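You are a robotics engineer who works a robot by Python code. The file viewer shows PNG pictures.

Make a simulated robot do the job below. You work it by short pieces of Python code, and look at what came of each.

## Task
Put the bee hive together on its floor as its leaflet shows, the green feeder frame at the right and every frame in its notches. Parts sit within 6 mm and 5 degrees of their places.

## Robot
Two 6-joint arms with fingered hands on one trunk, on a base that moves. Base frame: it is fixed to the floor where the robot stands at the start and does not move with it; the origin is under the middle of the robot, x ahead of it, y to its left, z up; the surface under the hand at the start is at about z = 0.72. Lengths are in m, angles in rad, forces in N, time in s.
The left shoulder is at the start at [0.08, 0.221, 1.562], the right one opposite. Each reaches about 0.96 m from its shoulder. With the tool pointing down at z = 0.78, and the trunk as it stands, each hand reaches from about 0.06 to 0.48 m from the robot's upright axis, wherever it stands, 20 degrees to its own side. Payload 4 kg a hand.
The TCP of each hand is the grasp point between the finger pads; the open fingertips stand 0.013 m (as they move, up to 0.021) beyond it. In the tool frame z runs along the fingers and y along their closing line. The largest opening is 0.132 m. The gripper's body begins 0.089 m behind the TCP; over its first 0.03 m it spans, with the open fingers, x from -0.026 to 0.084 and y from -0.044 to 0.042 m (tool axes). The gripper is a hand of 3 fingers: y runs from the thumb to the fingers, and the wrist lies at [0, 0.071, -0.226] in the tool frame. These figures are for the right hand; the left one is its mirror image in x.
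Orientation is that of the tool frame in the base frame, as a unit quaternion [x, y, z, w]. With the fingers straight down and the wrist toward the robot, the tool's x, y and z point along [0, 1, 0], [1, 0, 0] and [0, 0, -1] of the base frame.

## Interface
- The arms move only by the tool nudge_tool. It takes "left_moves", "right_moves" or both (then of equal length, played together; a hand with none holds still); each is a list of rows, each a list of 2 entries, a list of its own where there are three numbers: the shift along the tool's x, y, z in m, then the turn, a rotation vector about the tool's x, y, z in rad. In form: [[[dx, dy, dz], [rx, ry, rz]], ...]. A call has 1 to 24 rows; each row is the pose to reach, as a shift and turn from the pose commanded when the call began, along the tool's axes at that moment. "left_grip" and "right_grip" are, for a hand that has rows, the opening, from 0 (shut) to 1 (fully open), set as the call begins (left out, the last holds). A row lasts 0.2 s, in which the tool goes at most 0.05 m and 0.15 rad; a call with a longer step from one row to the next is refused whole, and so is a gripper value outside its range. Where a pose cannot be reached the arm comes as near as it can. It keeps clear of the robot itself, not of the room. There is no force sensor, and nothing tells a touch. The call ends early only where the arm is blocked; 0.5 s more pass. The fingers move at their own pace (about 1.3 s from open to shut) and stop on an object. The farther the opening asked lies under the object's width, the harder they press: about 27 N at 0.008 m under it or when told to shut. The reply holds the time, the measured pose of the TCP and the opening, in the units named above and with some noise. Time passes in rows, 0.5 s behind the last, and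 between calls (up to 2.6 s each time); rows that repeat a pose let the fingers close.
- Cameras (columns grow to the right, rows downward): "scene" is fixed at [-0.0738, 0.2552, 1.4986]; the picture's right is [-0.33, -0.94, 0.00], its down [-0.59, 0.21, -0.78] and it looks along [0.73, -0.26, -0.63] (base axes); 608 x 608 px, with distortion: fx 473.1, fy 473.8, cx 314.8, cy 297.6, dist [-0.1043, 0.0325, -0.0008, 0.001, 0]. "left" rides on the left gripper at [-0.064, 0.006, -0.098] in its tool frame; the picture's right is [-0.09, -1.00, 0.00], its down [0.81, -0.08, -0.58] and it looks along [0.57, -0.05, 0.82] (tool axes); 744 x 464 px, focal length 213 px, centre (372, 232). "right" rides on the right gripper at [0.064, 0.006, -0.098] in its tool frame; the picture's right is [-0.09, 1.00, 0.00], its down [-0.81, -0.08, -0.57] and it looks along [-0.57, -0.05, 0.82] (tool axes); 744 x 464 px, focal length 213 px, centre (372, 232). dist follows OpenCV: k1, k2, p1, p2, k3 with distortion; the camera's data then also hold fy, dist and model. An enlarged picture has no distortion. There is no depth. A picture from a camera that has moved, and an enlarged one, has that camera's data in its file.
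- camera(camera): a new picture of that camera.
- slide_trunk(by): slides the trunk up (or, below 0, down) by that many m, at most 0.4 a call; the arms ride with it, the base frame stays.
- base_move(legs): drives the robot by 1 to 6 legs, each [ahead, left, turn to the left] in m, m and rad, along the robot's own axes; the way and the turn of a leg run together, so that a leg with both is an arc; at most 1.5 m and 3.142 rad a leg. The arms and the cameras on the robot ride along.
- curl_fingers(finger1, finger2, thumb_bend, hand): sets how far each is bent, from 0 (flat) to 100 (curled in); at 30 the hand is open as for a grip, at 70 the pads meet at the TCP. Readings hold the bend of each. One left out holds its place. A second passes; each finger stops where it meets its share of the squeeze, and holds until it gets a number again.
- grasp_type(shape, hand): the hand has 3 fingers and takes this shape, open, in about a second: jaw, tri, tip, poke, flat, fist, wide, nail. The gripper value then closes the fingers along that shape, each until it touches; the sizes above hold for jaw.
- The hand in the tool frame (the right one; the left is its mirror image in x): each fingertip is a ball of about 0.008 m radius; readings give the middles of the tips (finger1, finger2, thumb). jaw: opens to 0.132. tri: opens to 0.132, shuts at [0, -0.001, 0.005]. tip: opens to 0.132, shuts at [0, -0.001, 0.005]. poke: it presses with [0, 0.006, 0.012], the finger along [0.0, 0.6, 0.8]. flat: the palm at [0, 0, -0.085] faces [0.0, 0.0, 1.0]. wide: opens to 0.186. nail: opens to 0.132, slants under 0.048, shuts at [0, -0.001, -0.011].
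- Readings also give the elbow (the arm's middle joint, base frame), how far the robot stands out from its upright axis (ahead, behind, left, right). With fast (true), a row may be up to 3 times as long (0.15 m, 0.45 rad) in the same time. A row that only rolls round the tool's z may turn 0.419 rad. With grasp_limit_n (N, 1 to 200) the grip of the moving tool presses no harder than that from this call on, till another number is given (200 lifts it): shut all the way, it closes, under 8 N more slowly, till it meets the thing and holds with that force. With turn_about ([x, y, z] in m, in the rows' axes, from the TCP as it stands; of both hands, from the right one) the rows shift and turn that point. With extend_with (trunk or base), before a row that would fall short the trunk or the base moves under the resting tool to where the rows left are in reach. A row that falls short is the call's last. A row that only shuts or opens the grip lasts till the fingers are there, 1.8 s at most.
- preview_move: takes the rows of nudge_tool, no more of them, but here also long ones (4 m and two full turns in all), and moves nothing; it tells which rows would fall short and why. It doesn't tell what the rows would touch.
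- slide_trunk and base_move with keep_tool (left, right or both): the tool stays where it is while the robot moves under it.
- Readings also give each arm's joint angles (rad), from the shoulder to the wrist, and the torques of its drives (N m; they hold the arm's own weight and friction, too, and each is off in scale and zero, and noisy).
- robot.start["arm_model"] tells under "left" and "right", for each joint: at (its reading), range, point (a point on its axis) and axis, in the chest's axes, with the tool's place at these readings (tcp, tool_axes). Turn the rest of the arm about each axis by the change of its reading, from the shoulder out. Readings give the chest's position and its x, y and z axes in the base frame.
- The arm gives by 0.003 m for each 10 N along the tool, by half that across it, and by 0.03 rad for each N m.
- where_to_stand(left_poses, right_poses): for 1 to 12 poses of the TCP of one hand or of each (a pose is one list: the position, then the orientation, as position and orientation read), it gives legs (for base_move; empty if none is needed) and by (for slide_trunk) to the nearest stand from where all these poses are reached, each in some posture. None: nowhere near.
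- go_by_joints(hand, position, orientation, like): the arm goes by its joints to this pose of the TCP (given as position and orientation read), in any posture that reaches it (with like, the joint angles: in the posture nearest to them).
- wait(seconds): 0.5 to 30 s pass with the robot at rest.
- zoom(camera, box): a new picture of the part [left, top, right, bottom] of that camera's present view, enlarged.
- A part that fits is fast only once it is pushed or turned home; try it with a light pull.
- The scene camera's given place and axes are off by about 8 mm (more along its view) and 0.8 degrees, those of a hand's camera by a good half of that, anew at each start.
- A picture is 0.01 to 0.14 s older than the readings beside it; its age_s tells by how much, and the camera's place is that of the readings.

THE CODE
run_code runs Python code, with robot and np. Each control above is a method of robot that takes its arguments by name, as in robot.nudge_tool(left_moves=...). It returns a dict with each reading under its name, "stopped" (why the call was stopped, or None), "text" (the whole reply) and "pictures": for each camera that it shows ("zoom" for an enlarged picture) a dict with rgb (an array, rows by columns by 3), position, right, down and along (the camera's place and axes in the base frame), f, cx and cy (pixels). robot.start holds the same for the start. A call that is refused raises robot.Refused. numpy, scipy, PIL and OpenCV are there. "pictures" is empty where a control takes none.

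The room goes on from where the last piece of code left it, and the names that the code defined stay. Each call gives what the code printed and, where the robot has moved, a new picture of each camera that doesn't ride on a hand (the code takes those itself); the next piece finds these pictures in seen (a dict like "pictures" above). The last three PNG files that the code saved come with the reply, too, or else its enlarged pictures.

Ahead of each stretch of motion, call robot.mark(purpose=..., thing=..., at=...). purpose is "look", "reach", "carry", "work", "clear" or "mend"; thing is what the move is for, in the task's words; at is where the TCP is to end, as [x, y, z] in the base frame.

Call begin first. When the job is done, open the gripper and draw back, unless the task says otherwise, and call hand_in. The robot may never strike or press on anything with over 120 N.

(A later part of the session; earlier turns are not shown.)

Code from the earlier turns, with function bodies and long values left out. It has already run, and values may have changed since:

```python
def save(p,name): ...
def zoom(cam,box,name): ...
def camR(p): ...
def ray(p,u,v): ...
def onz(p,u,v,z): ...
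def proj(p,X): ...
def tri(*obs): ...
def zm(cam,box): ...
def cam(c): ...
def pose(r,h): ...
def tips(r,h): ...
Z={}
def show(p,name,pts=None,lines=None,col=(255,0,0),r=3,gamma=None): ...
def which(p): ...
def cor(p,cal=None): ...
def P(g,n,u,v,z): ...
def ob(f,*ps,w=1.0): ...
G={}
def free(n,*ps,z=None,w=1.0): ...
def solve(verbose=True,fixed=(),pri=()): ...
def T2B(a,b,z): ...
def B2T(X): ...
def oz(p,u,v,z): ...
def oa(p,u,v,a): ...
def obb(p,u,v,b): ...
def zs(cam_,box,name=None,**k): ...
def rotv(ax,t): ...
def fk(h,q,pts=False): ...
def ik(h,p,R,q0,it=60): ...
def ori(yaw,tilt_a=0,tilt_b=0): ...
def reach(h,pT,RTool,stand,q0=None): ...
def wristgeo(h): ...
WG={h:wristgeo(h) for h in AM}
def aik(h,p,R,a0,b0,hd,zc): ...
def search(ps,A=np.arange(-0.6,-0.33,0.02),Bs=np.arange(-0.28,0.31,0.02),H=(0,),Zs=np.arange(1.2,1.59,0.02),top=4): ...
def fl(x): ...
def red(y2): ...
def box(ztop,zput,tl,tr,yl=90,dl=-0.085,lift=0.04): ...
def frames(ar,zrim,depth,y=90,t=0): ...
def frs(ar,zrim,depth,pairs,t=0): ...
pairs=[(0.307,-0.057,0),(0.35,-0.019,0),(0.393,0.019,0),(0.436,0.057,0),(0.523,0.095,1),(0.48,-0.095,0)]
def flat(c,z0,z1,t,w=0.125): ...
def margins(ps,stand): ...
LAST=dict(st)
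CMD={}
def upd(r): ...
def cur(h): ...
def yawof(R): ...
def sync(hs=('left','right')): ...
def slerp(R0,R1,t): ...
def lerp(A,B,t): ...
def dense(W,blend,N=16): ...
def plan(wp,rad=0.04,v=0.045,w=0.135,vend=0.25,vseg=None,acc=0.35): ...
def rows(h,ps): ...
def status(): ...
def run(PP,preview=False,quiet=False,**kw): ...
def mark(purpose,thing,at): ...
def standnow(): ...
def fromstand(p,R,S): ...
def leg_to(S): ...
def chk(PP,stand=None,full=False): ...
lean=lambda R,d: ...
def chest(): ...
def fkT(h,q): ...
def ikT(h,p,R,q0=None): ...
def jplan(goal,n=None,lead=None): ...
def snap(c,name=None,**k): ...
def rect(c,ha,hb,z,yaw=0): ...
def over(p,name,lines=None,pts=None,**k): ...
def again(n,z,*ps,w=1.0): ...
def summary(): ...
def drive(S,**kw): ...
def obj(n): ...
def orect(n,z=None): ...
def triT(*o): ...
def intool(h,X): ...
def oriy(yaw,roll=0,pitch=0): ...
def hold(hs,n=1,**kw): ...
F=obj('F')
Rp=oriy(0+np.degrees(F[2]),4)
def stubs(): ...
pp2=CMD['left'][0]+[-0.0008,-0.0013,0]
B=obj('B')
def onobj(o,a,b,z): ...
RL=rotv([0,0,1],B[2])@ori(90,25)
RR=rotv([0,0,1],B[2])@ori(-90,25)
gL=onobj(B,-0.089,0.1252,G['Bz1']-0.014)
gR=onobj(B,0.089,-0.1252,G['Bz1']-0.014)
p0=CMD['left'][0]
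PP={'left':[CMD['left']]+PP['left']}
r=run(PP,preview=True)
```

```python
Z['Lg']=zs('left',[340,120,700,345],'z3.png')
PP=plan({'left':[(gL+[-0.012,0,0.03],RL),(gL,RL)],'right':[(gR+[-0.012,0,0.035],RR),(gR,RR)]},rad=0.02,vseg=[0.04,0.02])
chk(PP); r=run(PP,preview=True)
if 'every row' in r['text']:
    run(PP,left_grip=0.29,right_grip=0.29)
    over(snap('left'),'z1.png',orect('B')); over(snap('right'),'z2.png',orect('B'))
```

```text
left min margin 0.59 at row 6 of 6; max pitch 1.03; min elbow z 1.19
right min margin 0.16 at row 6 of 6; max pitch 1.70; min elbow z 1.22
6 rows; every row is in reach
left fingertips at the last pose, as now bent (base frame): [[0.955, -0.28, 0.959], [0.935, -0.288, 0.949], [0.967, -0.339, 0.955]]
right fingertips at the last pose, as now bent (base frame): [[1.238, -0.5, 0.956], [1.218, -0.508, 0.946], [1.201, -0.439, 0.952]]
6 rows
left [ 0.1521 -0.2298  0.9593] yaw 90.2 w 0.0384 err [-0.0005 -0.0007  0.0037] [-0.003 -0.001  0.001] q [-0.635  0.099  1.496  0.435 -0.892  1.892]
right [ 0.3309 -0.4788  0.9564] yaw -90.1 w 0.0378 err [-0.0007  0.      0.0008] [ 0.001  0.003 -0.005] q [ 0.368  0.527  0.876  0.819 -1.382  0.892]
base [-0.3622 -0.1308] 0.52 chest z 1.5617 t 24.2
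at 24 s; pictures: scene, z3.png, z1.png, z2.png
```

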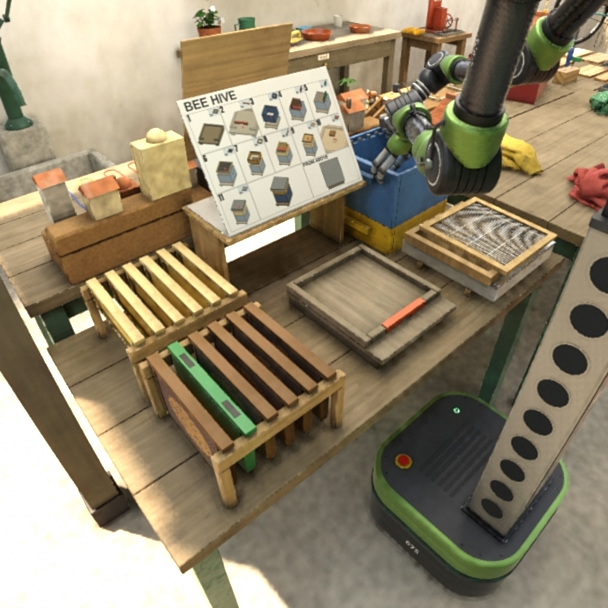

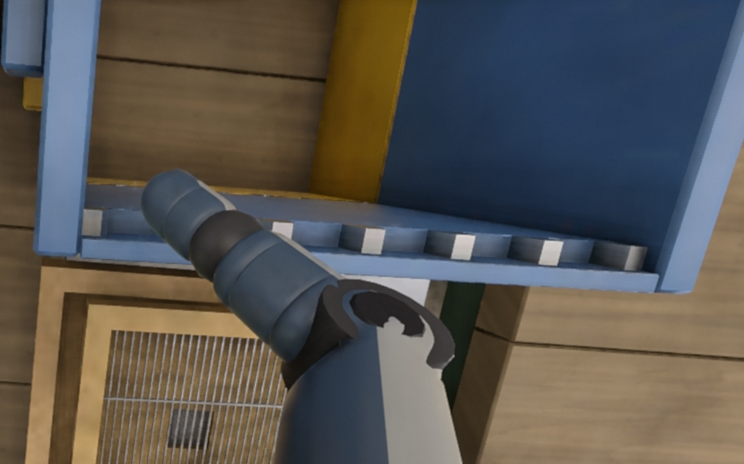

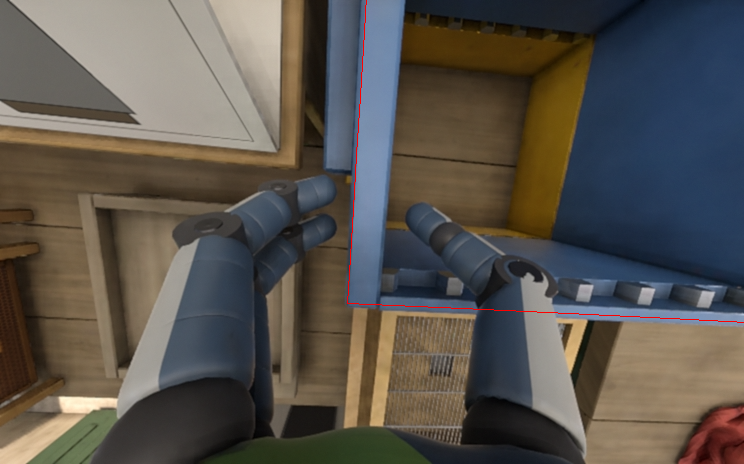

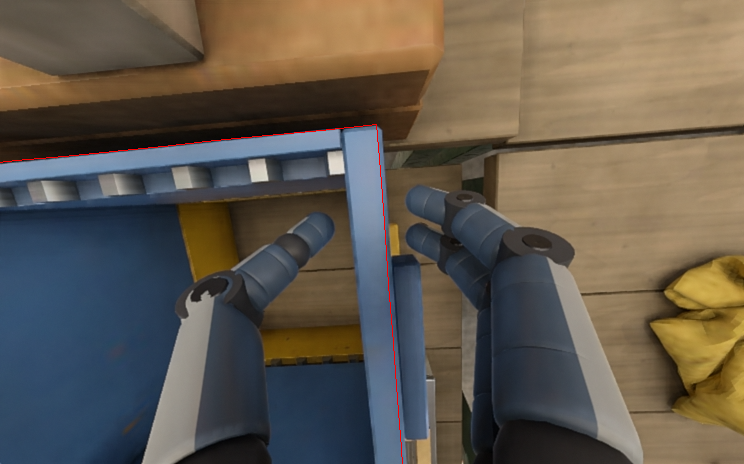

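```python
hold(['left','right'],left_grip=0,right_grip=0,grasp_limit_n=200)
Z['Lh']=snap('left'); Z['Rh']=snap('right'); GRB={h:cur(h) for h in ('left','right')}
def both(ds,**kw):
    return plan({h:[(CMD[h][0]+np.array(d),CMD[h][1]) for d in ds] for h in ('left','right')},**kw)
if min(LAST['left_width'],LAST['right_width'])>0.009:
    mark('carry','blue brood box',gL+[F[0]-B[0],F[1]-B[1],G['Fz1']-G['Bz0']])
    run(both([(0,-0.002,0.048)],v=0.02))
    a=snap('left'); b=snap('right')
    d=np.array([0,-0.002,0.048])
    over(a,'z1.png',rect(B[:2]+d[:2],G['BL'],G['BW'],G['Bz1']+d[2],B[2])); over(b,'z2.png',rect(B[:2]+d[:2],G['BL'],G['BW'],G['Bz1']+d[2],B[2]))
    zs('scene',[335,100,475,260],'z3.png')
    print(LAST['left_joint torques'],LAST['right_joint torques'])
```

```text
1 rows
left [ 0.1532 -0.2316  0.9582] yaw 90.1 w 0.0145 err [ 0.0005 -0.0026  0.0026] [-0.002 -0.001 -0.001] q [-0.635  0.098  1.499  0.433 -0.894  1.894]
right [ 0.3308 -0.4781  0.9556] yaw -90.1 w 0.0139 err [-0.0008  0.0007 -0.    ] [-0.     0.005 -0.005] q [ 0.365  0.522  0.885  0.815 -1.381  0.897]
base [-0.3622 -0.1308] 0.52 chest z 1.5619 t 27.1
5 rows
left [ 0.1515 -0.2324  1.0069] yaw 90.2 w 0.0145 err [-0.0012 -0.0014  0.0033] [-0.003 -0.001  0.001] q [-0.639  0.098  1.644  0.387 -1.025  1.97 ]
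right [ 0.3316 -0.4792  1.0036] yaw -90.1 w 0.0138 err [-0.      0.0016 -0.    ] [-0.001  0.003 -0.005] q [ 0.367  0.487  1.089  0.799 -1.497  1.019]
base [-0.3622 -0.1308] 0.52 chest z 1.5619 t 28.7
[-1.0, 17.43, -0.43, 15.06, 0.49, 1.5, -0.61] [1.18, 19.97, -0.58, 11.46, 1.6, -0.37, -0.22]
at 29 s; pictures: scene, z1.png, z2.png, z3.png
```

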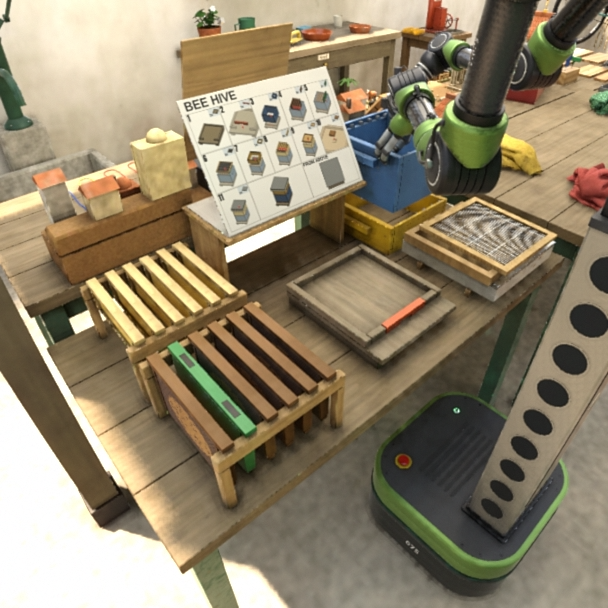

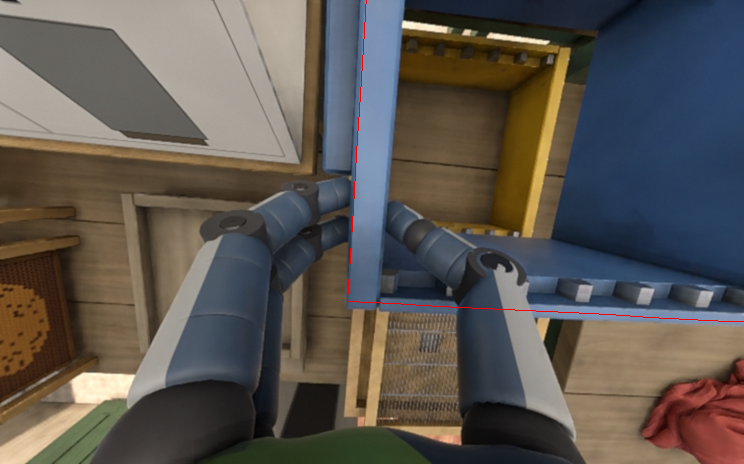

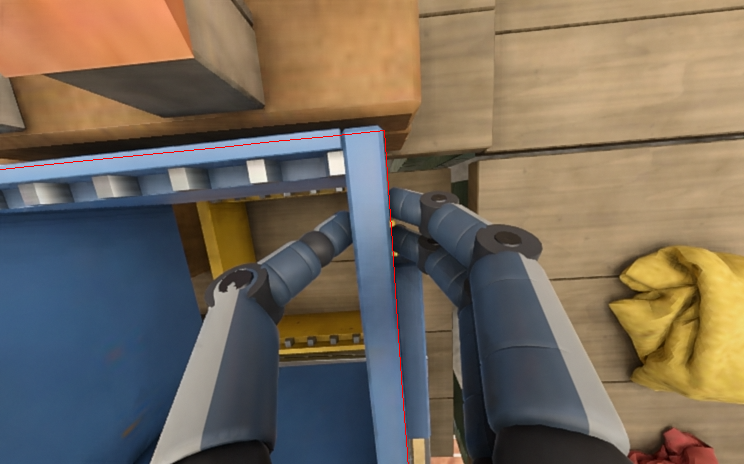

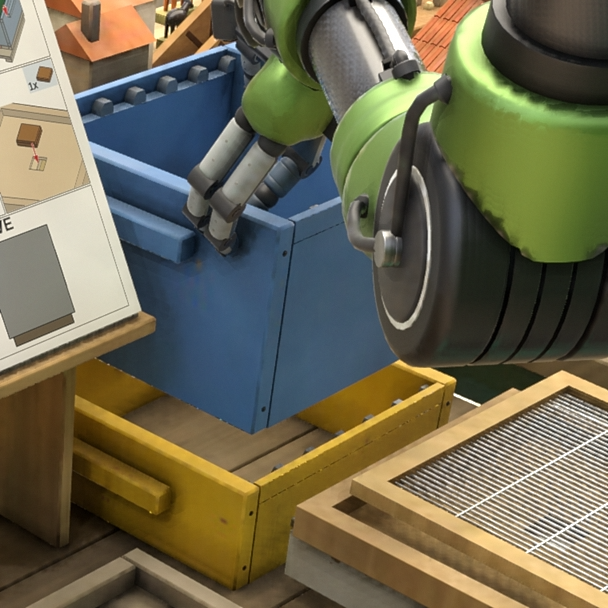

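```python
da,db=F[0]-B[0],F[1]-B[1]+0.002
PP=both([(da-0.012,0,0.004),(da-0.004,db-0.04,0.0),(da,db,-0.061)],rad=[0.07,0.035],v=0.04,acc=0.25)
chk(PP); r=run(PP,preview=True)
def boxl(c,yaw,z0,z1,ha,hb):
    a=rect(c,ha,hb,z0,yaw); b=rect(c,ha,hb,z1,yaw); return a+b+[(x[0],y[0]) for x,y in zip(a,b)]
if 'every row' in r['text']:
    run(PP)
    Z['p1']=zs('scene',[270,190,470,390]); over(Z['p1'],'z1.png',boxl(F,F[2],0.797,0.957,G['BL'],G['BW']))
    over(snap('left'),'z2.png',boxl(F,F[2],0.797,0.957,G['BL'],G['BW'])); over(snap('right'),'z3.png',boxl(F,F[2],0.797,0.957,G['BL'],G['BW']))
```

```text
left min margin 0.27 at row 13 of 18; max pitch 1.70; min elbow z 1.19
right min margin 0.22 at row 7 of 18; max pitch 1.78; min elbow z 1.19
18 rows; left hand would fall short: row 14, 15, 16, 17, 18 (row 14: the arm would meet the robot's body; short by 0.018 m and 0.0 rad; the last pose is in reach with the trunk moved by -0.65 m; with extend_with the robot looks for a place from which the rows are in reach)
left fingertips at the last pose, as now bent (base frame): [[0.604, -0.056, 0.945], [0.584, -0.064, 0.935], [0.604, -0.087, 0.942]]
right fingertips at the last pose, as now bent (base frame): [[0.875, -0.246, 0.943], [0.855, -0.255, 0.933], [0.853, -0.224, 0.94]]
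at 29 s; pictures: scene
```

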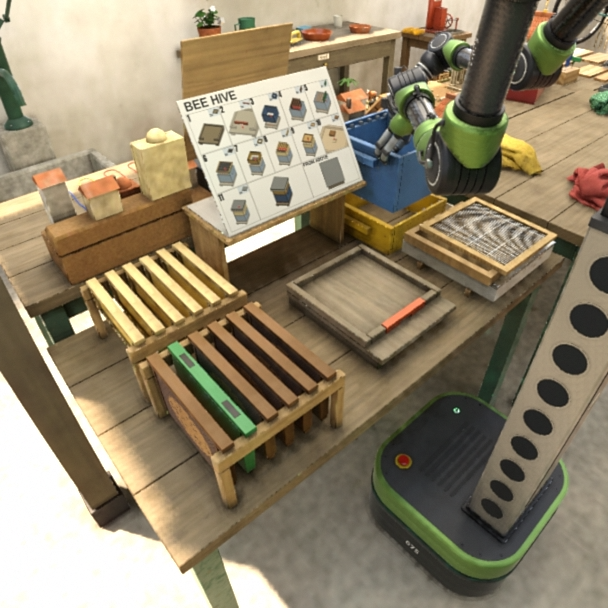

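```python
def aik(h,p,R,a0,b0,hd,zc,elb=False):
    S,L1,L2,off,c1,c3=WG[h]; sg=1 if h=='left' else -1
    W=np.array(p)+R@[0,0.071,-0.226]; ax=R@np.array([0,-0.6388,0.7694])
    sx=a0+0.083*np.cos(hd)-sg*0.2208*np.sin(hd); sy=b0+0.083*np.sin(hd)+sg*0.2208*np.cos(hd)
    dx,dy,dz=W[0]-sx,W[1]-sy,W[2]-zc; r=np.hypot(dx,dy); D=np.hypot(r,dz); az=np.arctan2(dy,dx)
    e=np.arccos(np.clip((D*D-L1*L1-L2*L2)/(2*L1*L2),-1,1))
    u=np.arctan2(dz,r)-np.arctan2(L2*np.sin(e),L1+L2*np.cos(e)); f=u+e+off
    fd=np.array([np.cos(f)*np.cos(az),np.cos(f)*np.sin(az),np.sin(f)])
    pit=np.arccos(np.clip(np.tensordot(ax,fd,1),-1,1))
    ex=0.083+L1*np.cos(u)*np.cos(az-hd); ey=0.2208+sg*L1*np.cos(u)*np.sin(az-hd)
    dcol=np.hypot(np.maximum(ex-COL[0],0),np.maximum(ey-COL[1],0))
    m=np.minimum.reduce([1.97-pit,(L1+L2-0.008-D)*5,2.53-(e+c3),u+c1+1.12,1.83-np.abs(az-hd),pit-0.3,(dcol-COL[2])*4])
    if elb: return ex,ey,zc+L1*np.sin(u),dcol
    return m,zc+L1*np.sin(u),pit
COL=[-0.0,0.0,0.0]
s=np.r_[standnow(),LAST['chest position'][2]]
for i in range(8,18): print(i+1,PP['left'][i][0],np.ravel(aik('left',*PP['left'][i],*[np.array([v]) for v in s],elb=True)))
def prev_at(S,poses,dz=0):
    "preview a list of table poses as if the robot stood at S"
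    PPq={h:[fromstand(np.array(p)-[0,0,dz],R,S) for p,R in poses[h]] for h in poses}
    return robot.preview_move(**{h+'_moves':rows(h,PPq[h]) for h in PPq})['text'].split('\nleft fingertips')[0].split('\nright fingertips')[0]
for S in [(-0.39,0.26,0),(-0.44,0.28,0),(-0.48,0.3,-0.2)]:
    ps=[((0,-0.057,0.95),ori(90)),((0,0,1.1),ori(90)),((-0.03,0.17,1.1),ori(90)),((-0.083,0.307,0.95),ori(90)),((-0.083,0.307,0.877),ori(90)),((-0.083,0.436,0.877),ori(90)),((-0.083,0.436,0.96),ori(90)),((-0.083,0.523,0.877),ori(90)),((-0.083,0.523,1.03),ori(90))]
    print(S,prev_at(S,{'left':ps}))
    for p,R in ps: print('   ',p,np.ravel(aik('left',p,R,*[np.array([v]) for v in S+(1.562,)],elb=True)),np.ravel(aik('left',p,R,*[np.array([v]) for v in S+(1.562,)])))
```

```text
9 [-0.0969 -0.1385  1.0065] [0.0051 0.3632 1.2217 0.3632]
10 [-0.0959 -0.0994  1.006 ] [-0.0317  0.3768  1.2385  0.3768]
11 [-0.0949 -0.0604  1.0055] [-0.0802  0.3683  1.2558  0.3683]
12 [-0.0939 -0.0213  1.005 ] [-0.1334  0.3209  1.2699  0.3209]
13 [-0.0929  0.0178  1.0045] [-0.162   0.229   1.2756  0.229 ]
14 [-0.0919  0.0569  1.0036] [-0.1393  0.1356  1.2697  0.1356]
15 [-0.0903  0.0908  0.9892] [-0.0947  0.0911  1.2558  0.0911]
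16 [-0.0888  0.1086  0.9668] [-0.0695  0.0837  1.2456  0.0837]
17 [-0.0877  0.1191  0.9507] [-0.055   0.0835  1.2392  0.0835]
18 [-0.0872  0.1244  0.9426] [-0.048   0.0842  1.2359  0.0842]
(-0.39, 0.26, 0) left hand would fall short: row 2, 9 (row 2: the arm would meet the other arm; short by 0.141 m and 0.0 rad; no clear posture reaches the last pose from here; it does with the base 0.0 m ahead and 0.1 to the left; it does with the tool turned by [0.244, 0.105, 0.0] rad about the base axes; with extend_with the robot looks for a place from which the rows are in reach)
    (0, -0.057, 0.95) [0.2066 0.0329 1.2595 0.2092] [0.1699 1.2595 0.8865]
    (0, 0, 1.1) [0.1916 0.0758 1.2315 0.2061] [0.5816 1.2315 1.3884]
    (-0.03, 0.17, 1.1) [0.1215 0.1875 1.1885 0.2234] [0.3785 1.1885 1.5915]
    (-0.083, 0.307, 0.95) [-0.0051  0.2613  1.1978  0.2613] [0.551  1.1978 1.3389]
    (-0.083, 0.307, 0.877) [0.0056 0.2563 1.1948 0.2564] [0.7875 1.1948 1.1752]
    (-0.083, 0.436, 0.877) [-0.021   0.2086  1.1999  0.2086] [0.4601 1.1999 1.5099]
    (-0.083, 0.436, 0.96) [-0.0343  0.2071  1.2041  0.2071] [0.2803 1.2041 1.6897]
    (-0.083, 0.523, 0.877) [0.0108 0.1843 1.1939 0.1846] [0.2339 1.1939 1.7361]
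    (-0.083, 0.523, 1.03) [0.0047 0.1812 1.1954 0.1813] [-0.1179  1.1954  2.0879]
(-0.44, 0.28, 0) left hand would fall short: row 2, 9 (row 2: the arm would meet the other arm; short by 0.129 m and 0.0 rad; no clear posture reaches the last pose from here; it does with the base 0.071 m ahead and 0.071 to the left; it does with the tool turned by [0.244, 0.105, 0.0] rad about the base axes; with extend_with the robot looks for a place from which the rows are in reach)
    (0, -0.057, 0.95) [ 0.2569 -0.0163  1.3262  0.2569] [-0.0174  1.3262  0.7336]
    (0, 0, 1.1) [0.2246 0.0504 1.2571 0.2301] [0.5327 1.2571 1.3373]
    (-0.03, 0.17, 1.1) [0.1599 0.1597 1.1981 0.226 ] [0.3866 1.1981 1.5834]
    (-0.083, 0.307, 0.95) [0.0431 0.2387 1.1876 0.2425] [0.6021 1.1876 1.3679]
    (-0.083, 0.307, 0.877) [0.0524 0.2345 1.1866 0.2403] [0.7699 1.1866 1.2001]
    (-0.083, 0.436, 0.877) [0.0241 0.2195 1.1897 0.2208] [0.4956 1.1897 1.4744]
    (-0.083, 0.436, 0.96) [0.013  0.2192 1.1916 0.2196] [0.3124 1.1916 1.6576]
    (-0.083, 0.523, 0.877) [0.0412 0.2066 1.1877 0.2107] [0.3012 1.1877 1.6688]
    (-0.083, 0.523, 1.03) [0.0376 0.2054 1.1881 0.2088] [-0.0452  1.1881  2.0152]
(-0.48, 0.3, -0.2) left hand would fall short: row 9 (row 9: joint 5 at its end (1 is at the shoulder); short by 0.007 m and 0.0 rad; no clear posture reaches the last pose from here; it does with the base 0.0 m ahead and 0.1 to the left; it does with the tool turned by [0.209, 0.14, 0.0] rad about the base axes; with extend_with the robot looks for a place from which the rows are in reach)
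    (0, -0.057, 0.95) [0.2966 0.0258 1.3203 0.2977] [-0.0088  1.3203  0.7481]
    (0, 0, 1.1) [0.2539 0.0827 1.2558 0.267 ] [0.5423 1.2558 1.3401]
    (-0.03, 0.17, 1.1) [0.1685 0.177  1.1975 0.2444] [0.3858 1.1975 1.5842]
    (-0.083, 0.307, 0.95) [0.0381 0.2309 1.1879 0.234 ] [0.6029 1.1879 1.3671]
    (-0.083, 0.307, 0.877) [0.048  0.2287 1.1868 0.2337] [0.7706 1.1868 1.1994]
    (-0.083, 0.436, 0.877) [0.0235 0.2071 1.1901 0.2084] [0.4942 1.1901 1.4758]
    (-0.083, 0.436, 0.96) [0.0126 0.2046 1.1921 0.205 ] [0.3111 1.1921 1.6589]
    (-0.083, 0.523, 0.877) [0.0435 0.1975 1.1879 0.2022] [0.2984 1.1879 1.6716]
    (-0.083, 0.523, 1.03) [0.0401 0.1955 1.1884 0.1995] [-0.0481  1.1884  2.0181]
at 29 s; pictures: scene
```

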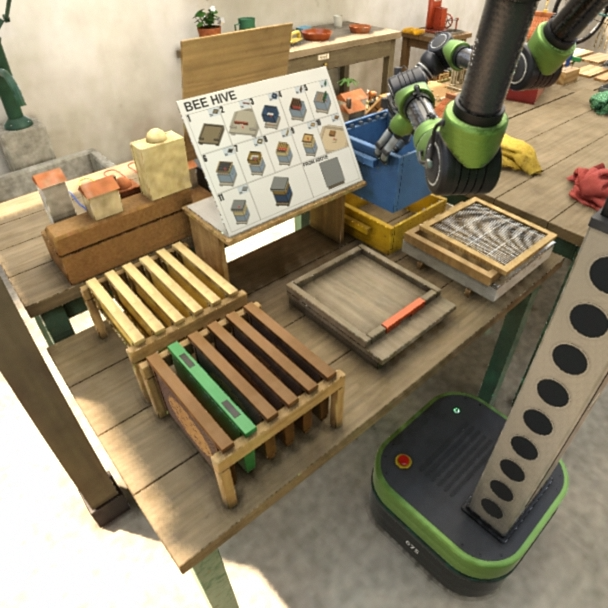

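```python
COL=[-0.06,0.06,0.11]
print('green bottom',oa('k2',270,490,-0.083-0.108),obb('k2',270,490,0.4915),obb('k2',376,421,0.4485),obb('k3',404,489,0.3195),obb('k3',302,566,0.3625))
def frs(ar,zrim,depth,pairs,roll=4.3,t=0):
    R=rotv([0,1,0],-np.radians(t))@oriy(90,roll); ps=[]
    for b1,b2,need in pairs:
        zl=0.881+depth+0.008 if need else 0.95
        zh=zrim+depth+0.012
        ps+=[('left',(ar,b1,0.881),R),('left',(ar,b1,zl),R),('left',(ar*0.3,0.17,zh),R),('left',(0,b2,zh),R),('left',(0,b2,zrim+0.003),R)]
    return ps
put=[('left',(-0.087,0.1247,z),RL) for z in (0.93,1.005)]+[('right',(0.091,-0.1257,z),RR) for z in (0.93,1.005)]
for Zs in ([1.562],[1.585]):
  for H in [(0,),(-20,-10)]:
    print(Zs,H,fl(search(frs(-0.083,0.945,0.138,pairs)+put,A=np.arange(-0.56,-0.33,0.01),Bs=np.arange(0.1,0.31,0.01),H=H,Zs=np.array(Zs),top=4)))
    print('  no green',fl(search(frs(-0.083,0.945,0.138,pairs[:5])+put,A=np.arange(-0.56,-0.33,0.01),Bs=np.arange(0.1,0.31,0.01),H=H,Zs=np.array(Zs),top=4)))
```

```text
green bottom [-0.191   0.493   0.7458] [-0.188   0.4915  0.74  ] [-0.1945  0.4485  0.7454] [-0.1939  0.3195  0.7413] [-0.1936  0.3625  0.7413]
[1.562] (0,) [(-0.02, -0.35, 0.28, 0.0, 1.56), (-0.03, -0.36, 0.28, 0.0, 1.56), (-0.03, -0.34, 0.29, 0.0, 1.56), (-0.04, -0.34, 0.28, 0.0, 1.56)]
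  no green [(0.04, -0.36, 0.3, 0.0, 1.56), (0.03, -0.35, 0.3, 0.0, 1.56), (0.02, -0.37, 0.3, 0.0, 1.56), (0.01, -0.36, 0.29, 0.0, 1.56)]
[1.562] (-20, -10) [(-0.04, -0.41, 0.29, -10.0, 1.56), (-0.04, -0.4, 0.29, -10.0, 1.56), (-0.05, -0.4, 0.3, -10.0, 1.56), (-0.05, -0.42, 0.29, -10.0, 1.56)]
  no green [(-0.01, -0.44, 0.3, -10.0, 1.56), (-0.01, -0.43, 0.3, -10.0, 1.56), (-0.01, -0.45, 0.3, -10.0, 1.56), (-0.01, -0.42, 0.3, -10.0, 1.56)]
[1.585] (0,) [(-0.02, -0.36, 0.26, 0.0, 1.58), (-0.04, -0.35, 0.26, 0.0, 1.58), (-0.04, -0.35, 0.27, 0.0, 1.58), (-0.04, -0.38, 0.25, 0.0, 1.58)]
  no green [(0.02, -0.37, 0.28, 0.0, 1.58), (0.01, -0.39, 0.27, 0.0, 1.58), (0.01, -0.38, 0.27, 0.0, 1.58), (0.01, -0.36, 0.28, 0.0, 1.58)]
[1.585] (-20, -10) [(-0.04, -0.41, 0.27, -10.0, 1.58), (-0.04, -0.42, 0.27, -10.0, 1.58), (-0.04, -0.46, 0.29, -20.0, 1.58), (-0.04, -0.4, 0.27, -10.0, 1.58)]
  no green [(0.02, -0.42, 0.29, -10.0, 1.58), (0.0, -0.43, 0.29, -10.0, 1.58), (-0.0, -0.44, 0.28, -10.0, 1.58), (-0.0, -0.43, 0.28, -10.0, 1.58)]
at 29 s; pictures: none, as the robot has not moved
```

```python
def frs(h,yaw,ar,zrim,depth,pairs,roll=4.3,t=0):
    R=rotv([0,1,0],-np.radians(t))@oriy(yaw,roll); ps=[]
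    for b1,b2,need in pairs:
        zl=0.881+depth+0.008 if need else 0.95
        zh=zrim+depth+0.012
        ps+=[(h,(ar,b1,0.881),R),(h,(ar,b1,zl),R),(h,(ar*0.3,0.17,zh),R),(h,(0,b2,zh),R),(h,(0,b2,zrim+0.003),R)]
    return ps
AA=np.arange(-0.72,-0.33,0.01); BB=np.arange(-0.3,0.31,0.01)
p4=[(0.307,-0.057,0),(0.35,-0.019,0),(0.393,0.019,0),(0.436,0.057,0)]
p5=[(0.523,0.095,1)]; p6=[(0.48,-0.095,0)]
for Zs in ([1.562],[1.585]):
    kw=dict(A=AA,Bs=BB,Zs=np.array(Zs),top=2)
    print(Zs)
    print(' L-90 four',fl(search(frs('left',-90,-0.083,0.945,0.14,p4),**kw)))
    print(' L-90 five',fl(search(frs('left',-90,-0.083,0.945,0.14,p4+p5),**kw)))
    print(' L-90 all',fl(search(frs('left',-90,-0.083,0.945,0.14,p4+p5+p6),**kw)))
    print(' L-90 all+put',fl(search(frs('left',-90,-0.083,0.945,0.14,p4+p5+p6)+put,**kw)))
    print(' L-90 four+put',fl(search(frs('left',-90,-0.083,0.945,0.14,p4)+put,**kw)))
    print(' R-90 four+put',fl(search(frs('right',-90,-0.083,0.945,0.14,p4)+put,**kw)))
    kw['Bs']=np.arange(-0.3,0.5,0.01)
    print(' R-90 all+put',fl(search(frs('right',-90,-0.083,0.945,0.14,p4+p5+p6)+put,**kw)))
    print(' R-90 four + L+90 two',fl(search(frs('right',-90,-0.083,0.945,0.14,p4)+frs('left',90,-0.083,0.945,0.14,p5+p6),**kw)))
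    print(' R-90 four,green + L+90 one',fl(search(frs('right',-90,-0.083,0.945,0.14,p4+p6)+frs('left',90,-0.083,0.945,0.14,p5)+put,**kw)))
    print(' R-90 four + L+90 one',fl(search(frs('right',-90,-0.083,0.945,0.14,p4)+frs('left',90,-0.083,0.945,0.14,p5)+put,**kw)))
```

```text
[1.562]
 L-90 four [(-0.0, -0.64, -0.12, 0.0, 1.56), (-0.01, -0.64, -0.11, 0.0, 1.56)]
 L-90 five [(-0.04, -0.63, -0.07, 0.0, 1.56), (-0.04, -0.63, -0.06, 0.0, 1.56)]
 L-90 all [(-0.05, -0.62, -0.08, 0.0, 1.56), (-0.05, -0.62, -0.09, 0.0, 1.56)]
 L-90 all+put [(-0.05, -0.62, -0.08, 0.0, 1.56), (-0.05, -0.62, -0.09, 0.0, 1.56)]
 L-90 four+put [(-0.0, -0.64, -0.12, 0.0, 1.56), (-0.01, -0.64, -0.11, 0.0, 1.56)]
 R-90 four+put [(0.02, -0.34, 0.09, 0.0, 1.56), (0.02, -0.35, 0.09, 0.0, 1.56)]
 R-90 all+put [(-0.09, -0.6, 0.32, 0.0, 1.56), (-0.09, -0.6, 0.31, 0.0, 1.56)]
 R-90 four + L+90 two [(-0.12, -0.5, 0.2, 0.0, 1.56), (-0.12, -0.53, 0.18, 0.0, 1.56)]
 R-90 four,green + L+90 one [(-0.09, -0.6, 0.27, 0.0, 1.56), (-0.09, -0.59, 0.26, 0.0, 1.56)]
 R-90 four + L+90 one [(-0.04, -0.6, 0.25, 0.0, 1.56), (-0.05, -0.59, 0.23, 0.0, 1.56)]
[1.585]
 L-90 four [(0.0, -0.62, -0.11, 0.0, 1.58), (0.0, -0.62, -0.1, 0.0, 1.58)]
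 L-90 five [(-0.03, -0.61, -0.06, 0.0, 1.58), (-0.04, -0.6, -0.08, 0.0, 1.58)]
 L-90 all [(-0.04, -0.6, -0.08, 0.0, 1.58), (-0.05, -0.6, -0.07, 0.0, 1.58)]
 L-90 all+put [(-0.04, -0.6, -0.08, 0.0, 1.58), (-0.05, -0.6, -0.07, 0.0, 1.58)]
 L-90 four+put [(0.0, -0.62, -0.11, 0.0, 1.58), (0.0, -0.62, -0.1, 0.0, 1.58)]
 R-90 four+put [(0.04, -0.34, 0.11, 0.0, 1.58), (0.03, -0.35, 0.11, 0.0, 1.58)]
 R-90 all+put [(-0.09, -0.58, 0.32, 0.0, 1.58), (-0.09, -0.57, 0.31, 0.0, 1.58)]
 R-90 four + L+90 two [(-0.09, -0.47, 0.2, 0.0, 1.58), (-0.09, -0.5, 0.18, 0.0, 1.58)]
 R-90 four,green + L+90 one [(-0.08, -0.57, 0.27, 0.0, 1.58), (-0.08, -0.57, 0.28, 0.0, 1.58)]
 R-90 four + L+90 one [(-0.03, -0.56, 0.23, 0.0, 1.58), (-0.04, -0.55, 0.22, 0.0, 1.58)]
at 29 s; pictures: none, as the robot has not moved
```

```python
S_=snap('scene')
for z in (0.24,0.28): print(z,[ (oz(S_,*q,z)[:2]-standnow()[:2]).round(3) for q in [(377,470),(395,510),(440,548),(475,570),(445,397),(410,425),(560,490)]])
print('leg',oa(S_,214,551,-0.219),oa(S_,231,604,-0.219),oa(S_,196,570,-0.219),oa(S_,212,604,-0.219))
S2=(-0.365,0.28,0.0)
margins(put,S2+(1.562,))
s=standnow(); 
tgt={h:(CMD[h][0]+[da,db,0.0],CMD[h][1]) for h in CMD}
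pre={h:fromstand(*tgt[h],(S2[0],S2[1],s[2])) for h in CMD}
d=pre['left'][0]-CMD['left'][0]; print(d)
PP=both([d],v=0.04,acc=0.25); chk(PP); r=run(PP,preview=True)
print(prev_at((S2[0],S2[1],s[2]),{h:[tgt[h],(tgt[h][0]+[0,0,-0.075],tgt[h][1])] for h in CMD}))
```

```text
0.24 [array([0.189, 0.202]), array([0.072, 0.256]), array([-0.078,  0.249]), array([-0.174,  0.229]), array([ 0.217, -0.167]), array([0.225, 0.007]), array([-0.219, -0.137])]
0.28 [array([0.176, 0.222]), array([0.062, 0.274]), array([-0.082,  0.267]), array([-0.175,  0.247]), array([ 0.203, -0.136]), array([0.211, 0.033]), array([-0.22 , -0.106])]
leg [-0.219   0.6017  0.6359] [-0.219   0.6081  0.3478] [-0.219   0.643   0.6192] [-0.219   0.6437  0.4283]
left [-0.087  0.125  0.93 ] 0.45 elbow z 1.19 pitch 0.75
left [-0.087  0.125  1.005] 0.47 elbow z 1.19 pitch 0.96
right [ 0.091 -0.126  0.93 ] 0.23 elbow z 1.19 pitch 1.74
right [ 0.091 -0.126  1.005] 0.08 elbow z 1.19 pitch 1.89
[-0.2371 -0.0554  0.    ]
left min margin 0.41 at row 4 of 9; max pitch 1.01; min elbow z 1.18
right min margin 0.08 at row 9 of 9; max pitch 1.89; min elbow z 1.19
9 rows; every row is in reach
left fingertips at the last pose, as now bent (base frame): [[0.762, -0.435, 1.007], [0.742, -0.443, 0.997], [0.762, -0.466, 1.004]]
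right fingertips at the last pose, as now bent (base frame): [[1.034, -0.625, 1.004], [1.013, -0.634, 0.994], [1.012, -0.603, 1.001]]
every row is in reach
at 29 s; pictures: scene
```

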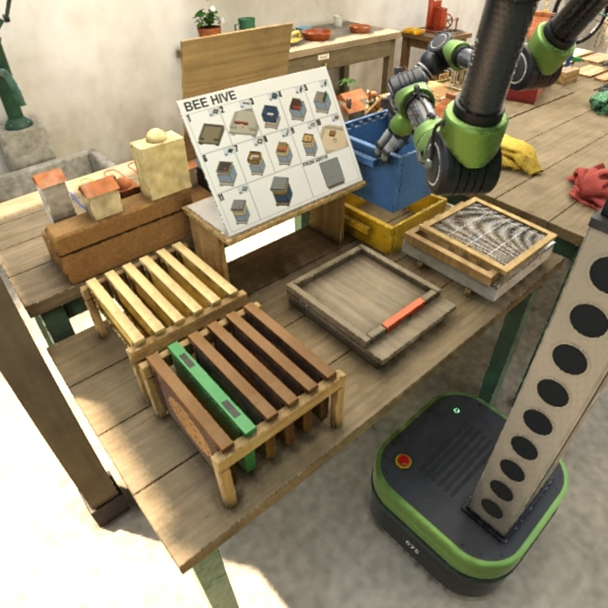

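```python
r=run(PP)
if not r['stopped']:
    keep={h:CMD[h] for h in CMD}; s0=standnow()
    r=drive((S2[0],S2[1],s0[2]))
    # the commanded poses ride with the base
    s1=standnow(); Rd=rotv([0,0,1],s1[2]-s0[2])
    for h in keep: CMD[h]=(Rd@(keep[h][0]-[s0[0],s0[1],0])+[s1[0],s1[1],0],Rd@keep[h][1])
    status()
    over(snap('left'),'z2.png',orect('F')); over(snap('right'),'z3.png',orect('F'))
```

```text
9 rows
left [-0.0852 -0.286   1.0083] yaw 90.1 w 0.0146 err [-0.0007  0.0004  0.0047] [-0.002 -0.001 -0.001] q [-1.253 -0.166  1.923 -0.131 -0.96   2.691]
right [ 0.0936 -0.5348  1.0046] yaw -90.1 w 0.0131 err [-0.0009  0.0014  0.001 ] [ 0.002  0.004 -0.005] q [ 0.733 -0.014  1.765  0.819 -1.885  0.894]
base [-0.3622 -0.1308] 0.52 chest z 1.5629 t 31.5
left [-0.0859  0.1139  1.0065] yaw 90.2 w 0.0146 err [0. 0. 0.] [0. 0. 0.] q [-1.255 -0.164  1.922 -0.133 -0.96   2.695]
right [ 0.094  -0.1348  1.0024] yaw -90.1 w 0.0131 err [0. 0. 0.] [0. 0. 0.] q [ 0.733 -0.014  1.761  0.819 -1.883  0.89 ]
base [-0.3606  0.2699] 0.46 chest z 1.5619 t 34.3
left [-0.0859  0.1139  1.0065] yaw 90.2 w 0.0146 err [-0.0029 -0.0002  0.0029] [-0.001 -0.002  0.   ] q [-1.255 -0.164  1.922 -0.133 -0.96   2.695]
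right [ 0.094  -0.1348  1.0024] yaw -90.1 w 0.0131 err [-0.0016  0.0011 -0.0012] [ 0.004  0.004 -0.004] q [ 0.733 -0.014  1.761  0.819 -1.883  0.89 ]
base [-0.3606  0.2699] 0.46 chest z 1.5619 t 34.3
at 34 s; pictures: scene, z2.png, z3.png
```

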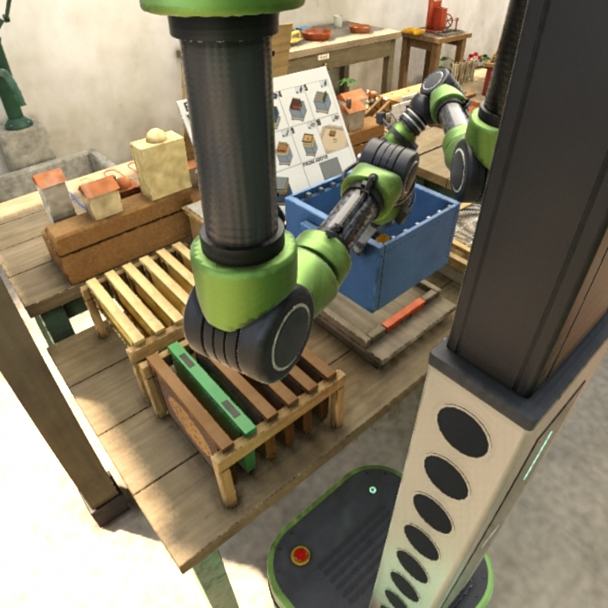

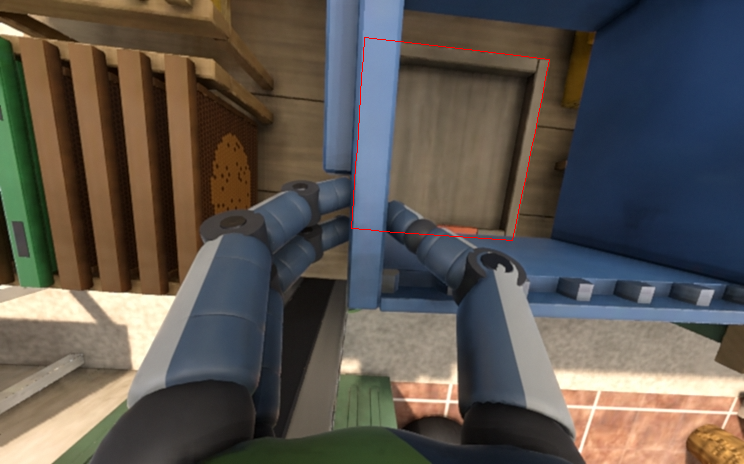

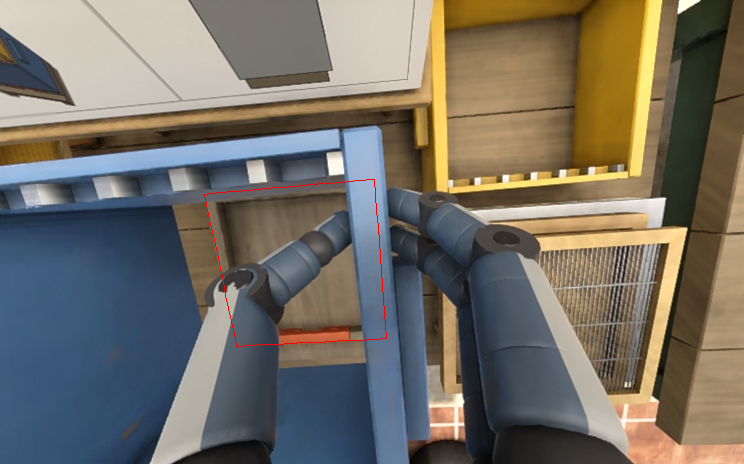

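```python
def ride(S,**kw):
    keep={h:CMD[h] for h in CMD}; s0=standnow()
    r=upd(robot.base_move(legs=[leg_to(S)],**kw))
    if r['stopped']: print('STOPPED',r['text'])
    s1=standnow(); Rd=rotv([0,0,1],s1[2]-s0[2])
    for h in keep: CMD[h]=(Rd@(keep[h][0]-[s0[0],s0[1],0])+[s1[0],s1[1],0],Rd@keep[h][1])
    status(); return r
def both2(steps,c,**kw):
    "steps: (shift, yaw) of the held thing, turning about point c"
    c=np.array([c[0],c[1],0.])
    return plan({h:[(c+rotv([0,0,1],y)@(CMD[h][0]-c)+np.array(d),rotv([0,0,1],y)@CMD[h][1]) for d,y in steps] for h in ('left','right')},**kw)
PP=both2([((-0.002,0.009,-0.03),-0.003),((-0.002,0.009,-0.066),-0.003)],F,v=0.025,rad=0.015)
run(PP)
Z['p1']=zs('scene',[300,255,400,355]); 
L_=boxl(F,F[2],0.792,0.951,G['BL'],G['BW'])
Z['p1']=zs('scene',[335,280,435,380]); over(Z['p1'],'z1.png',L_)
Z['p2']=zs('left',[330,10,610,260]); over(Z['p2'],'z2.png',L_,gamma=0.7)
Z['p3']=zs('right',[130,110,450,400]); over(Z['p3'],'z3.png',L_,gamma=0.7)
```

```text
5 rows
left [-0.0874  0.1252  0.9404] yaw 90.1 w 0.0146 err [-0.0028  0.0019  0.0028] [-0.002 -0.001  0.003] q [-1.248 -0.185  1.749 -0.148 -0.766  2.719]
right [ 0.0911 -0.1235  0.9379] yaw -90.1 w 0.0127 err [-0.0022  0.0037  0.0003] [ 0.002  0.004 -0.001] q [ 0.721 -0.026  1.581  0.785 -1.74   0.756]
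base [-0.3606  0.2702] 0.57 chest z 1.5618 t 35.8
at 36 s; pictures: scene, z1.png, z2.png, z3.png
```

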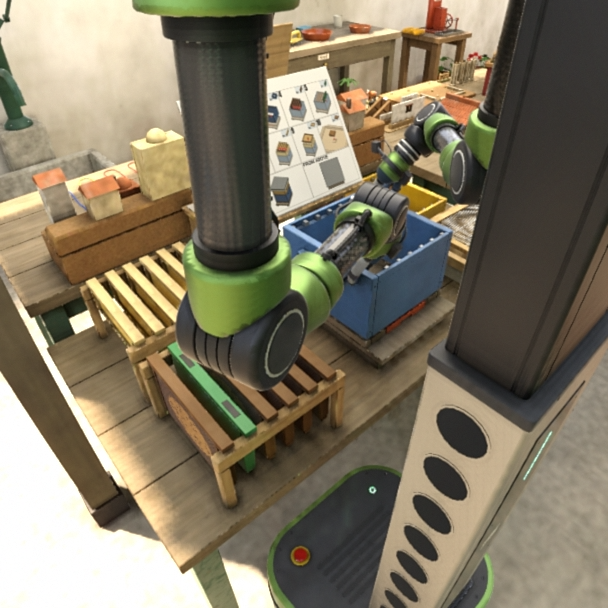

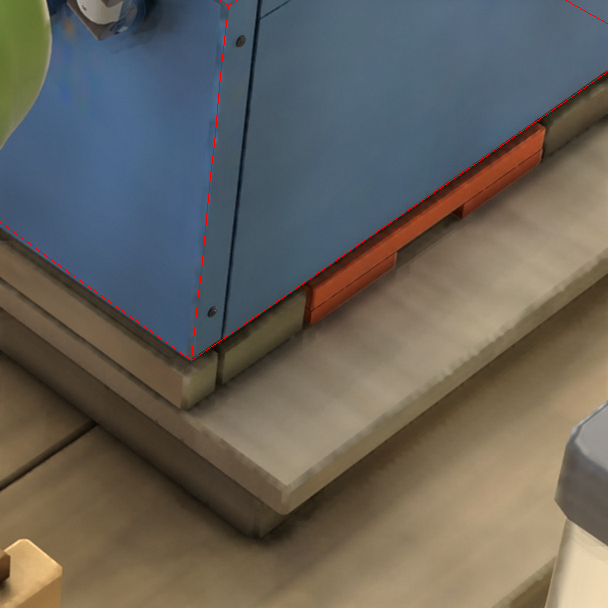

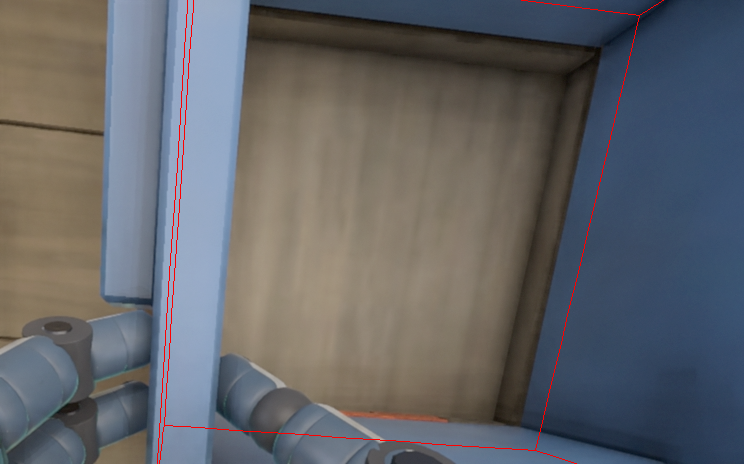

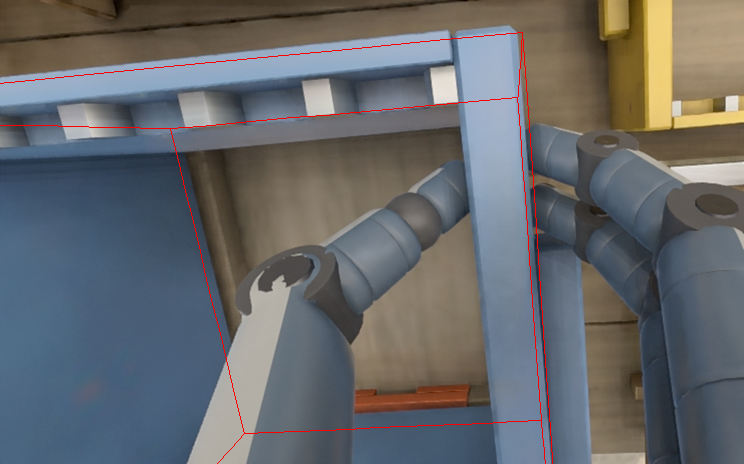

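```python
run(both([(0,-0.0012,-0.009)],v=0.005))
Z['p1']=zs('scene',[335,280,435,380],'z1.png')
OBSP=(np.array([0.02,-0.275,1.05]),ori(-160))
RF=oriy(90,3.5)
pl,Rl=CMD['left']; pr,Rr=CMD['right']
PP=plan({'left':[(pl+[-0.008,0,0.06],Rl),(np.array([-0.083,0.28,0.98]),slerp(Rl,RF,0.5)),(np.array([-0.083,0.523,0.93]),RF),(np.array([-0.083,0.523,0.905]),RF)],
         'right':[(pr+[-0.008,0,0.06],Rr),(np.array([0.05,-0.2,1.025]),ori(-120,14)),(OBSP[0]+[0.002,0.005,-0.002],ori(-156,1)),OBSP]},rad=[0.03,0.07,0.03])
chk(PP); r=run(PP,preview=True)
print(ikT('right',*OBSP))
```

```text
4 rows
left [-0.0878  0.1244  0.9325] yaw 90.0 w 0.0146 err [-0.0031  0.0023  0.0039] [-0.002 -0.001  0.   ] q [-1.25  -0.18   1.717 -0.157 -0.74   2.73 ]
right [ 0.0919 -0.1235  0.9311] yaw -90.1 w 0.0127 err [-0.0013  0.0048  0.0025] [ 0.001  0.003 -0.001] q [ 0.723 -0.023  1.557  0.784 -1.726  0.738]
base [-0.3606  0.2702] 0.57 chest z 1.562 t 36.9
left min margin 0.02 at row 12 of 13; max pitch 1.77; min elbow z 1.19
right min margin 0.09 at row 4 of 13; max pitch 1.88; min elbow z 1.19
13 rows; left hand would fall short: row 11, 12, 13 (row 11: the arm would meet the robot's body; short by 0.004 m and 0.0 rad; another posture of the arm reaches the last pose; with extend_with the robot looks for a place from which the rows are in reach)
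left fingertips at the last pose, as now bent (base frame): [[0.452, 0.315, 0.903], [0.43, 0.305, 0.903], [0.452, 0.283, 0.903]]
right fingertips at the last pose, as now bent (base frame): [[0.843, -0.42, 1.045], [0.827, -0.402, 1.045], [0.856, -0.392, 1.046]]
(array([ 0.9692,  0.1348,  0.    ,  1.7794,  0.6737, -1.677 ,  1.9833]), np.float64(2.5338403321067206e-06))
at 37 s; pictures: scene, z1.png
```

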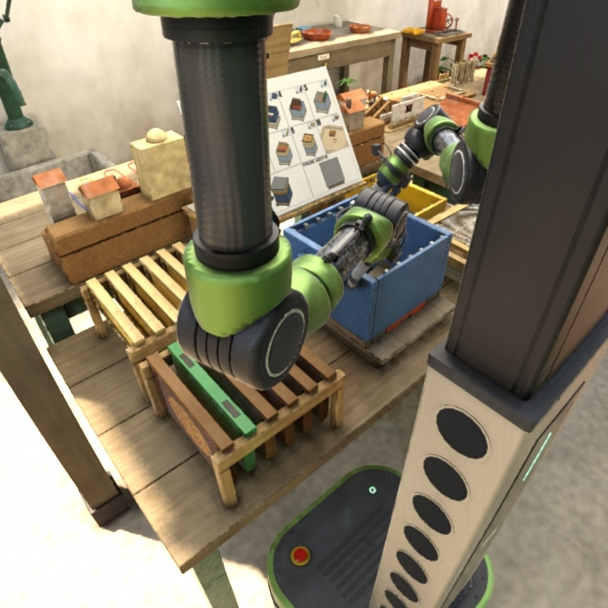

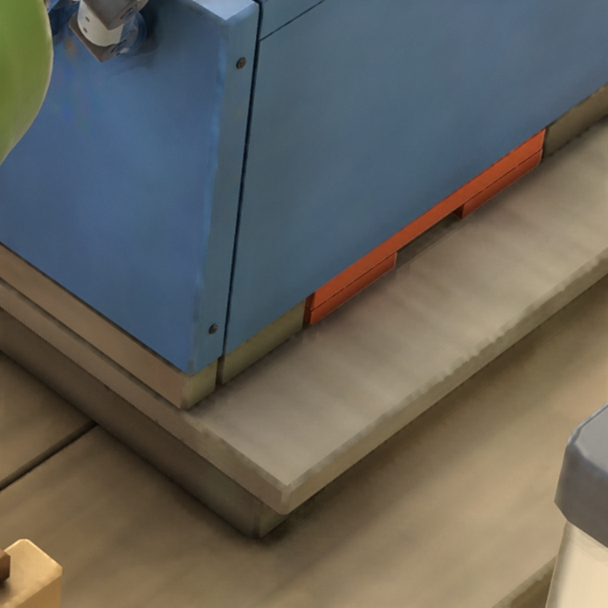

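```python
def test_stand(S,dz=0,R=RF):
    ps=[((-0.05,0.2,1.1),R),((-0.083,0.523,0.93),R),((-0.083,0.523,0.881),R),((-0.083,0.523,0.96),R),((-0.083,0.523,1.03),R),((-0.05,0.3,1.09),R),((0,0.095,1.1),R),((0,-0.057,1.1),R),((0,-0.057,0.942),R),((0,-0.095,1.1),R),((0,-0.095,0.955),R)]
    t=prev_at(S,{'left':ps,'right':[OBSP]*len(ps)},dz)
    return t[:170]
for S in [(-0.36,0.30,0),(-0.38,0.29,0),(-0.38,0.30,0),(-0.40,0.28,0),(-0.40,0.30,0),(-0.42,0.28,0),(-0.42,0.30,0),(-0.44,0.28,0),(-0.46,0.26,0),(-0.5,0.22,0)]:
    print(S,test_stand(S))
```

```text
(-0.36, 0.3, 0) left hand would fall short: row 11 (row 11: the arm is stretched; short by 0.004 m and 0.0 rad; the last pose is in reach with the trunk moved by -0.2 m; with extend_with
(-0.38, 0.29, 0) left hand would fall short: row 11 (row 11: the arm is stretched; short by 0.004 m and 0.0 rad; the last pose is in reach with the trunk moved by -0.2 m; with extend_with
(-0.38, 0.3, 0) left hand would fall short: row 11 (row 11: the arm is stretched; short by 0.017 m and 0.0 rad; the last pose is in reach with the trunk moved by -0.2 m; with extend_with
(-0.4, 0.28, 0) left hand would fall short: row 11 (row 11: the arm is stretched; short by 0.005 m and 0.0 rad; the last pose is in reach with the trunk moved by -0.15 m; with extend_wit
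(-0.4, 0.3, 0) left hand would fall short: row 11 (row 11: the arm is stretched; short by 0.035 m and 0.0 rad; the last pose is in reach with the trunk moved by -0.2 m; with extend_with
(-0.42, 0.28, 0) left hand would fall short: row 11 (row 11: the arm is stretched; short by 0.022 m and 0.0 rad; the last pose is in reach with the trunk moved by -0.15 m; with extend_wit
(-0.42, 0.3, 0) left hand would fall short: row 9, 11 (row 9: the arm is stretched; short by 0.009 m and 0.0 rad; the last pose is in reach with the trunk moved by -0.25 m; with extend_w
(-0.44, 0.28, 0) left hand would fall short: row 11 (row 11: the arm is stretched; short by 0.041 m and 0.0 rad; the last pose is in reach with the trunk moved by -0.05 m; with extend_wit
(-0.46, 0.26, 0) left hand would fall short: row 5, 11 (row 5: joint 5 at its end (1 is at the shoulder); short by 0.009 m and 0.0 rad; the last pose is in reach with the trunk moved by -
(-0.5, 0.22, 0) left hand would fall short: row 5, 6, 11 (row 5: joint 5 at its end (1 is at the shoulder); short by 0.025 m and 0.017 rad; the last pose is in reach with the trunk moved
at 37 s; pictures: scene
```

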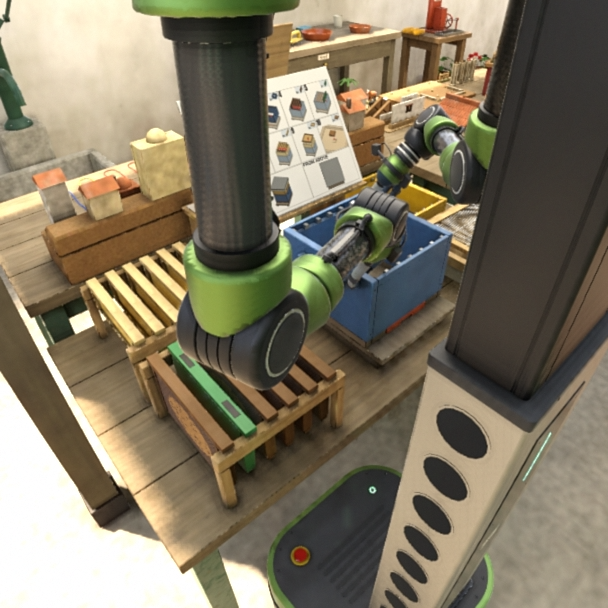

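```python
s=tuple(standnow())
for roll in (3.5,6,8):
    for t in (0,-4,4): print(roll,t,test_stand(s,R=rotv([0,1,0],-np.radians(t))@oriy(90,roll)))
for S in [(-0.385,0.28,0),(-0.39,0.27,0),(-0.38,0.28,0),(-0.375,0.285,0),(-0.40,0.27,0),(-0.38,0.27,0)]:
    print(S,test_stand(S))
```

```text
3.5 0 left hand would fall short: row 2, 3, 4, 5 (row 2: the arm would meet the robot's body; short by 0.024 m and 0.0 rad; the last pose is in reach with the trunk moved by -0
3.5 -4 left hand would fall short: row 5 (row 5: joint 5 at its end (1 is at the shoulder); short by 0.034 m and 0.0 rad; the last pose is in reach with the trunk moved by -0.2 
3.5 4 left hand would fall short: row 2, 3, 4, 5 (row 2: the arm would meet the robot's body; short by 0.039 m and 0.0 rad; the last pose is in reach with the trunk moved by -0
6 0 left hand would fall short: row 2, 3, 4, 5 (row 2: the arm would meet the robot's body; short by 0.013 m and 0.0 rad; the last pose is in reach with the trunk moved by -0
6 -4 left hand would fall short: row 5 (row 5: joint 5 at its end (1 is at the shoulder); short by 0.022 m and 0.0 rad; the last pose is in reach with the trunk moved by -0.2 
6 4 left hand would fall short: row 2, 3, 4, 5 (row 2: the arm would meet the robot's body; short by 0.028 m and 0.0 rad; the last pose is in reach with the trunk moved by -0
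8 0 left hand would fall short: row 2, 4, 5 (row 2: the arm would meet the robot's body; short by 0.004 m and 0.0 rad; the last pose is in reach with the trunk moved by -0.2 
8 -4 left hand would fall short: row 5 (row 5: joint 5 at its end (1 is at the shoulder); short by 0.013 m and 0.0 rad; the last pose is in reach with the trunk moved by -0.2 
8 4 left hand would fall short: row 2, 3, 4, 5 (row 2: the arm would meet the robot's body; short by 0.019 m and 0.0 rad; the last pose is in reach with the trunk moved by -0
(-0.385, 0.28, 0) every row is in reach
(-0.39, 0.27, 0) left hand would fall short: row 5 (row 5: joint 5 at its end (1 is at the shoulder); short by 0.011 m and 0.0 rad; the last pose is in reach with the trunk moved by -0.15
(-0.38, 0.28, 0) every row is in reach
(-0.375, 0.285, 0) every row is in reach
(-0.4, 0.27, 0) left hand would fall short: row 5 (row 5: joint 5 at its end (1 is at the shoulder); short by 0.01 m and 0.0 rad; the last pose is in reach with the trunk moved by -0.15 
(-0.38, 0.27, 0) left hand would fall short: row 5 (row 5: joint 5 at its end (1 is at the shoulder); short by 0.012 m and 0.0 rad; the last pose is in reach with the trunk moved by -0.15
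at 37 s; pictures: scene
```

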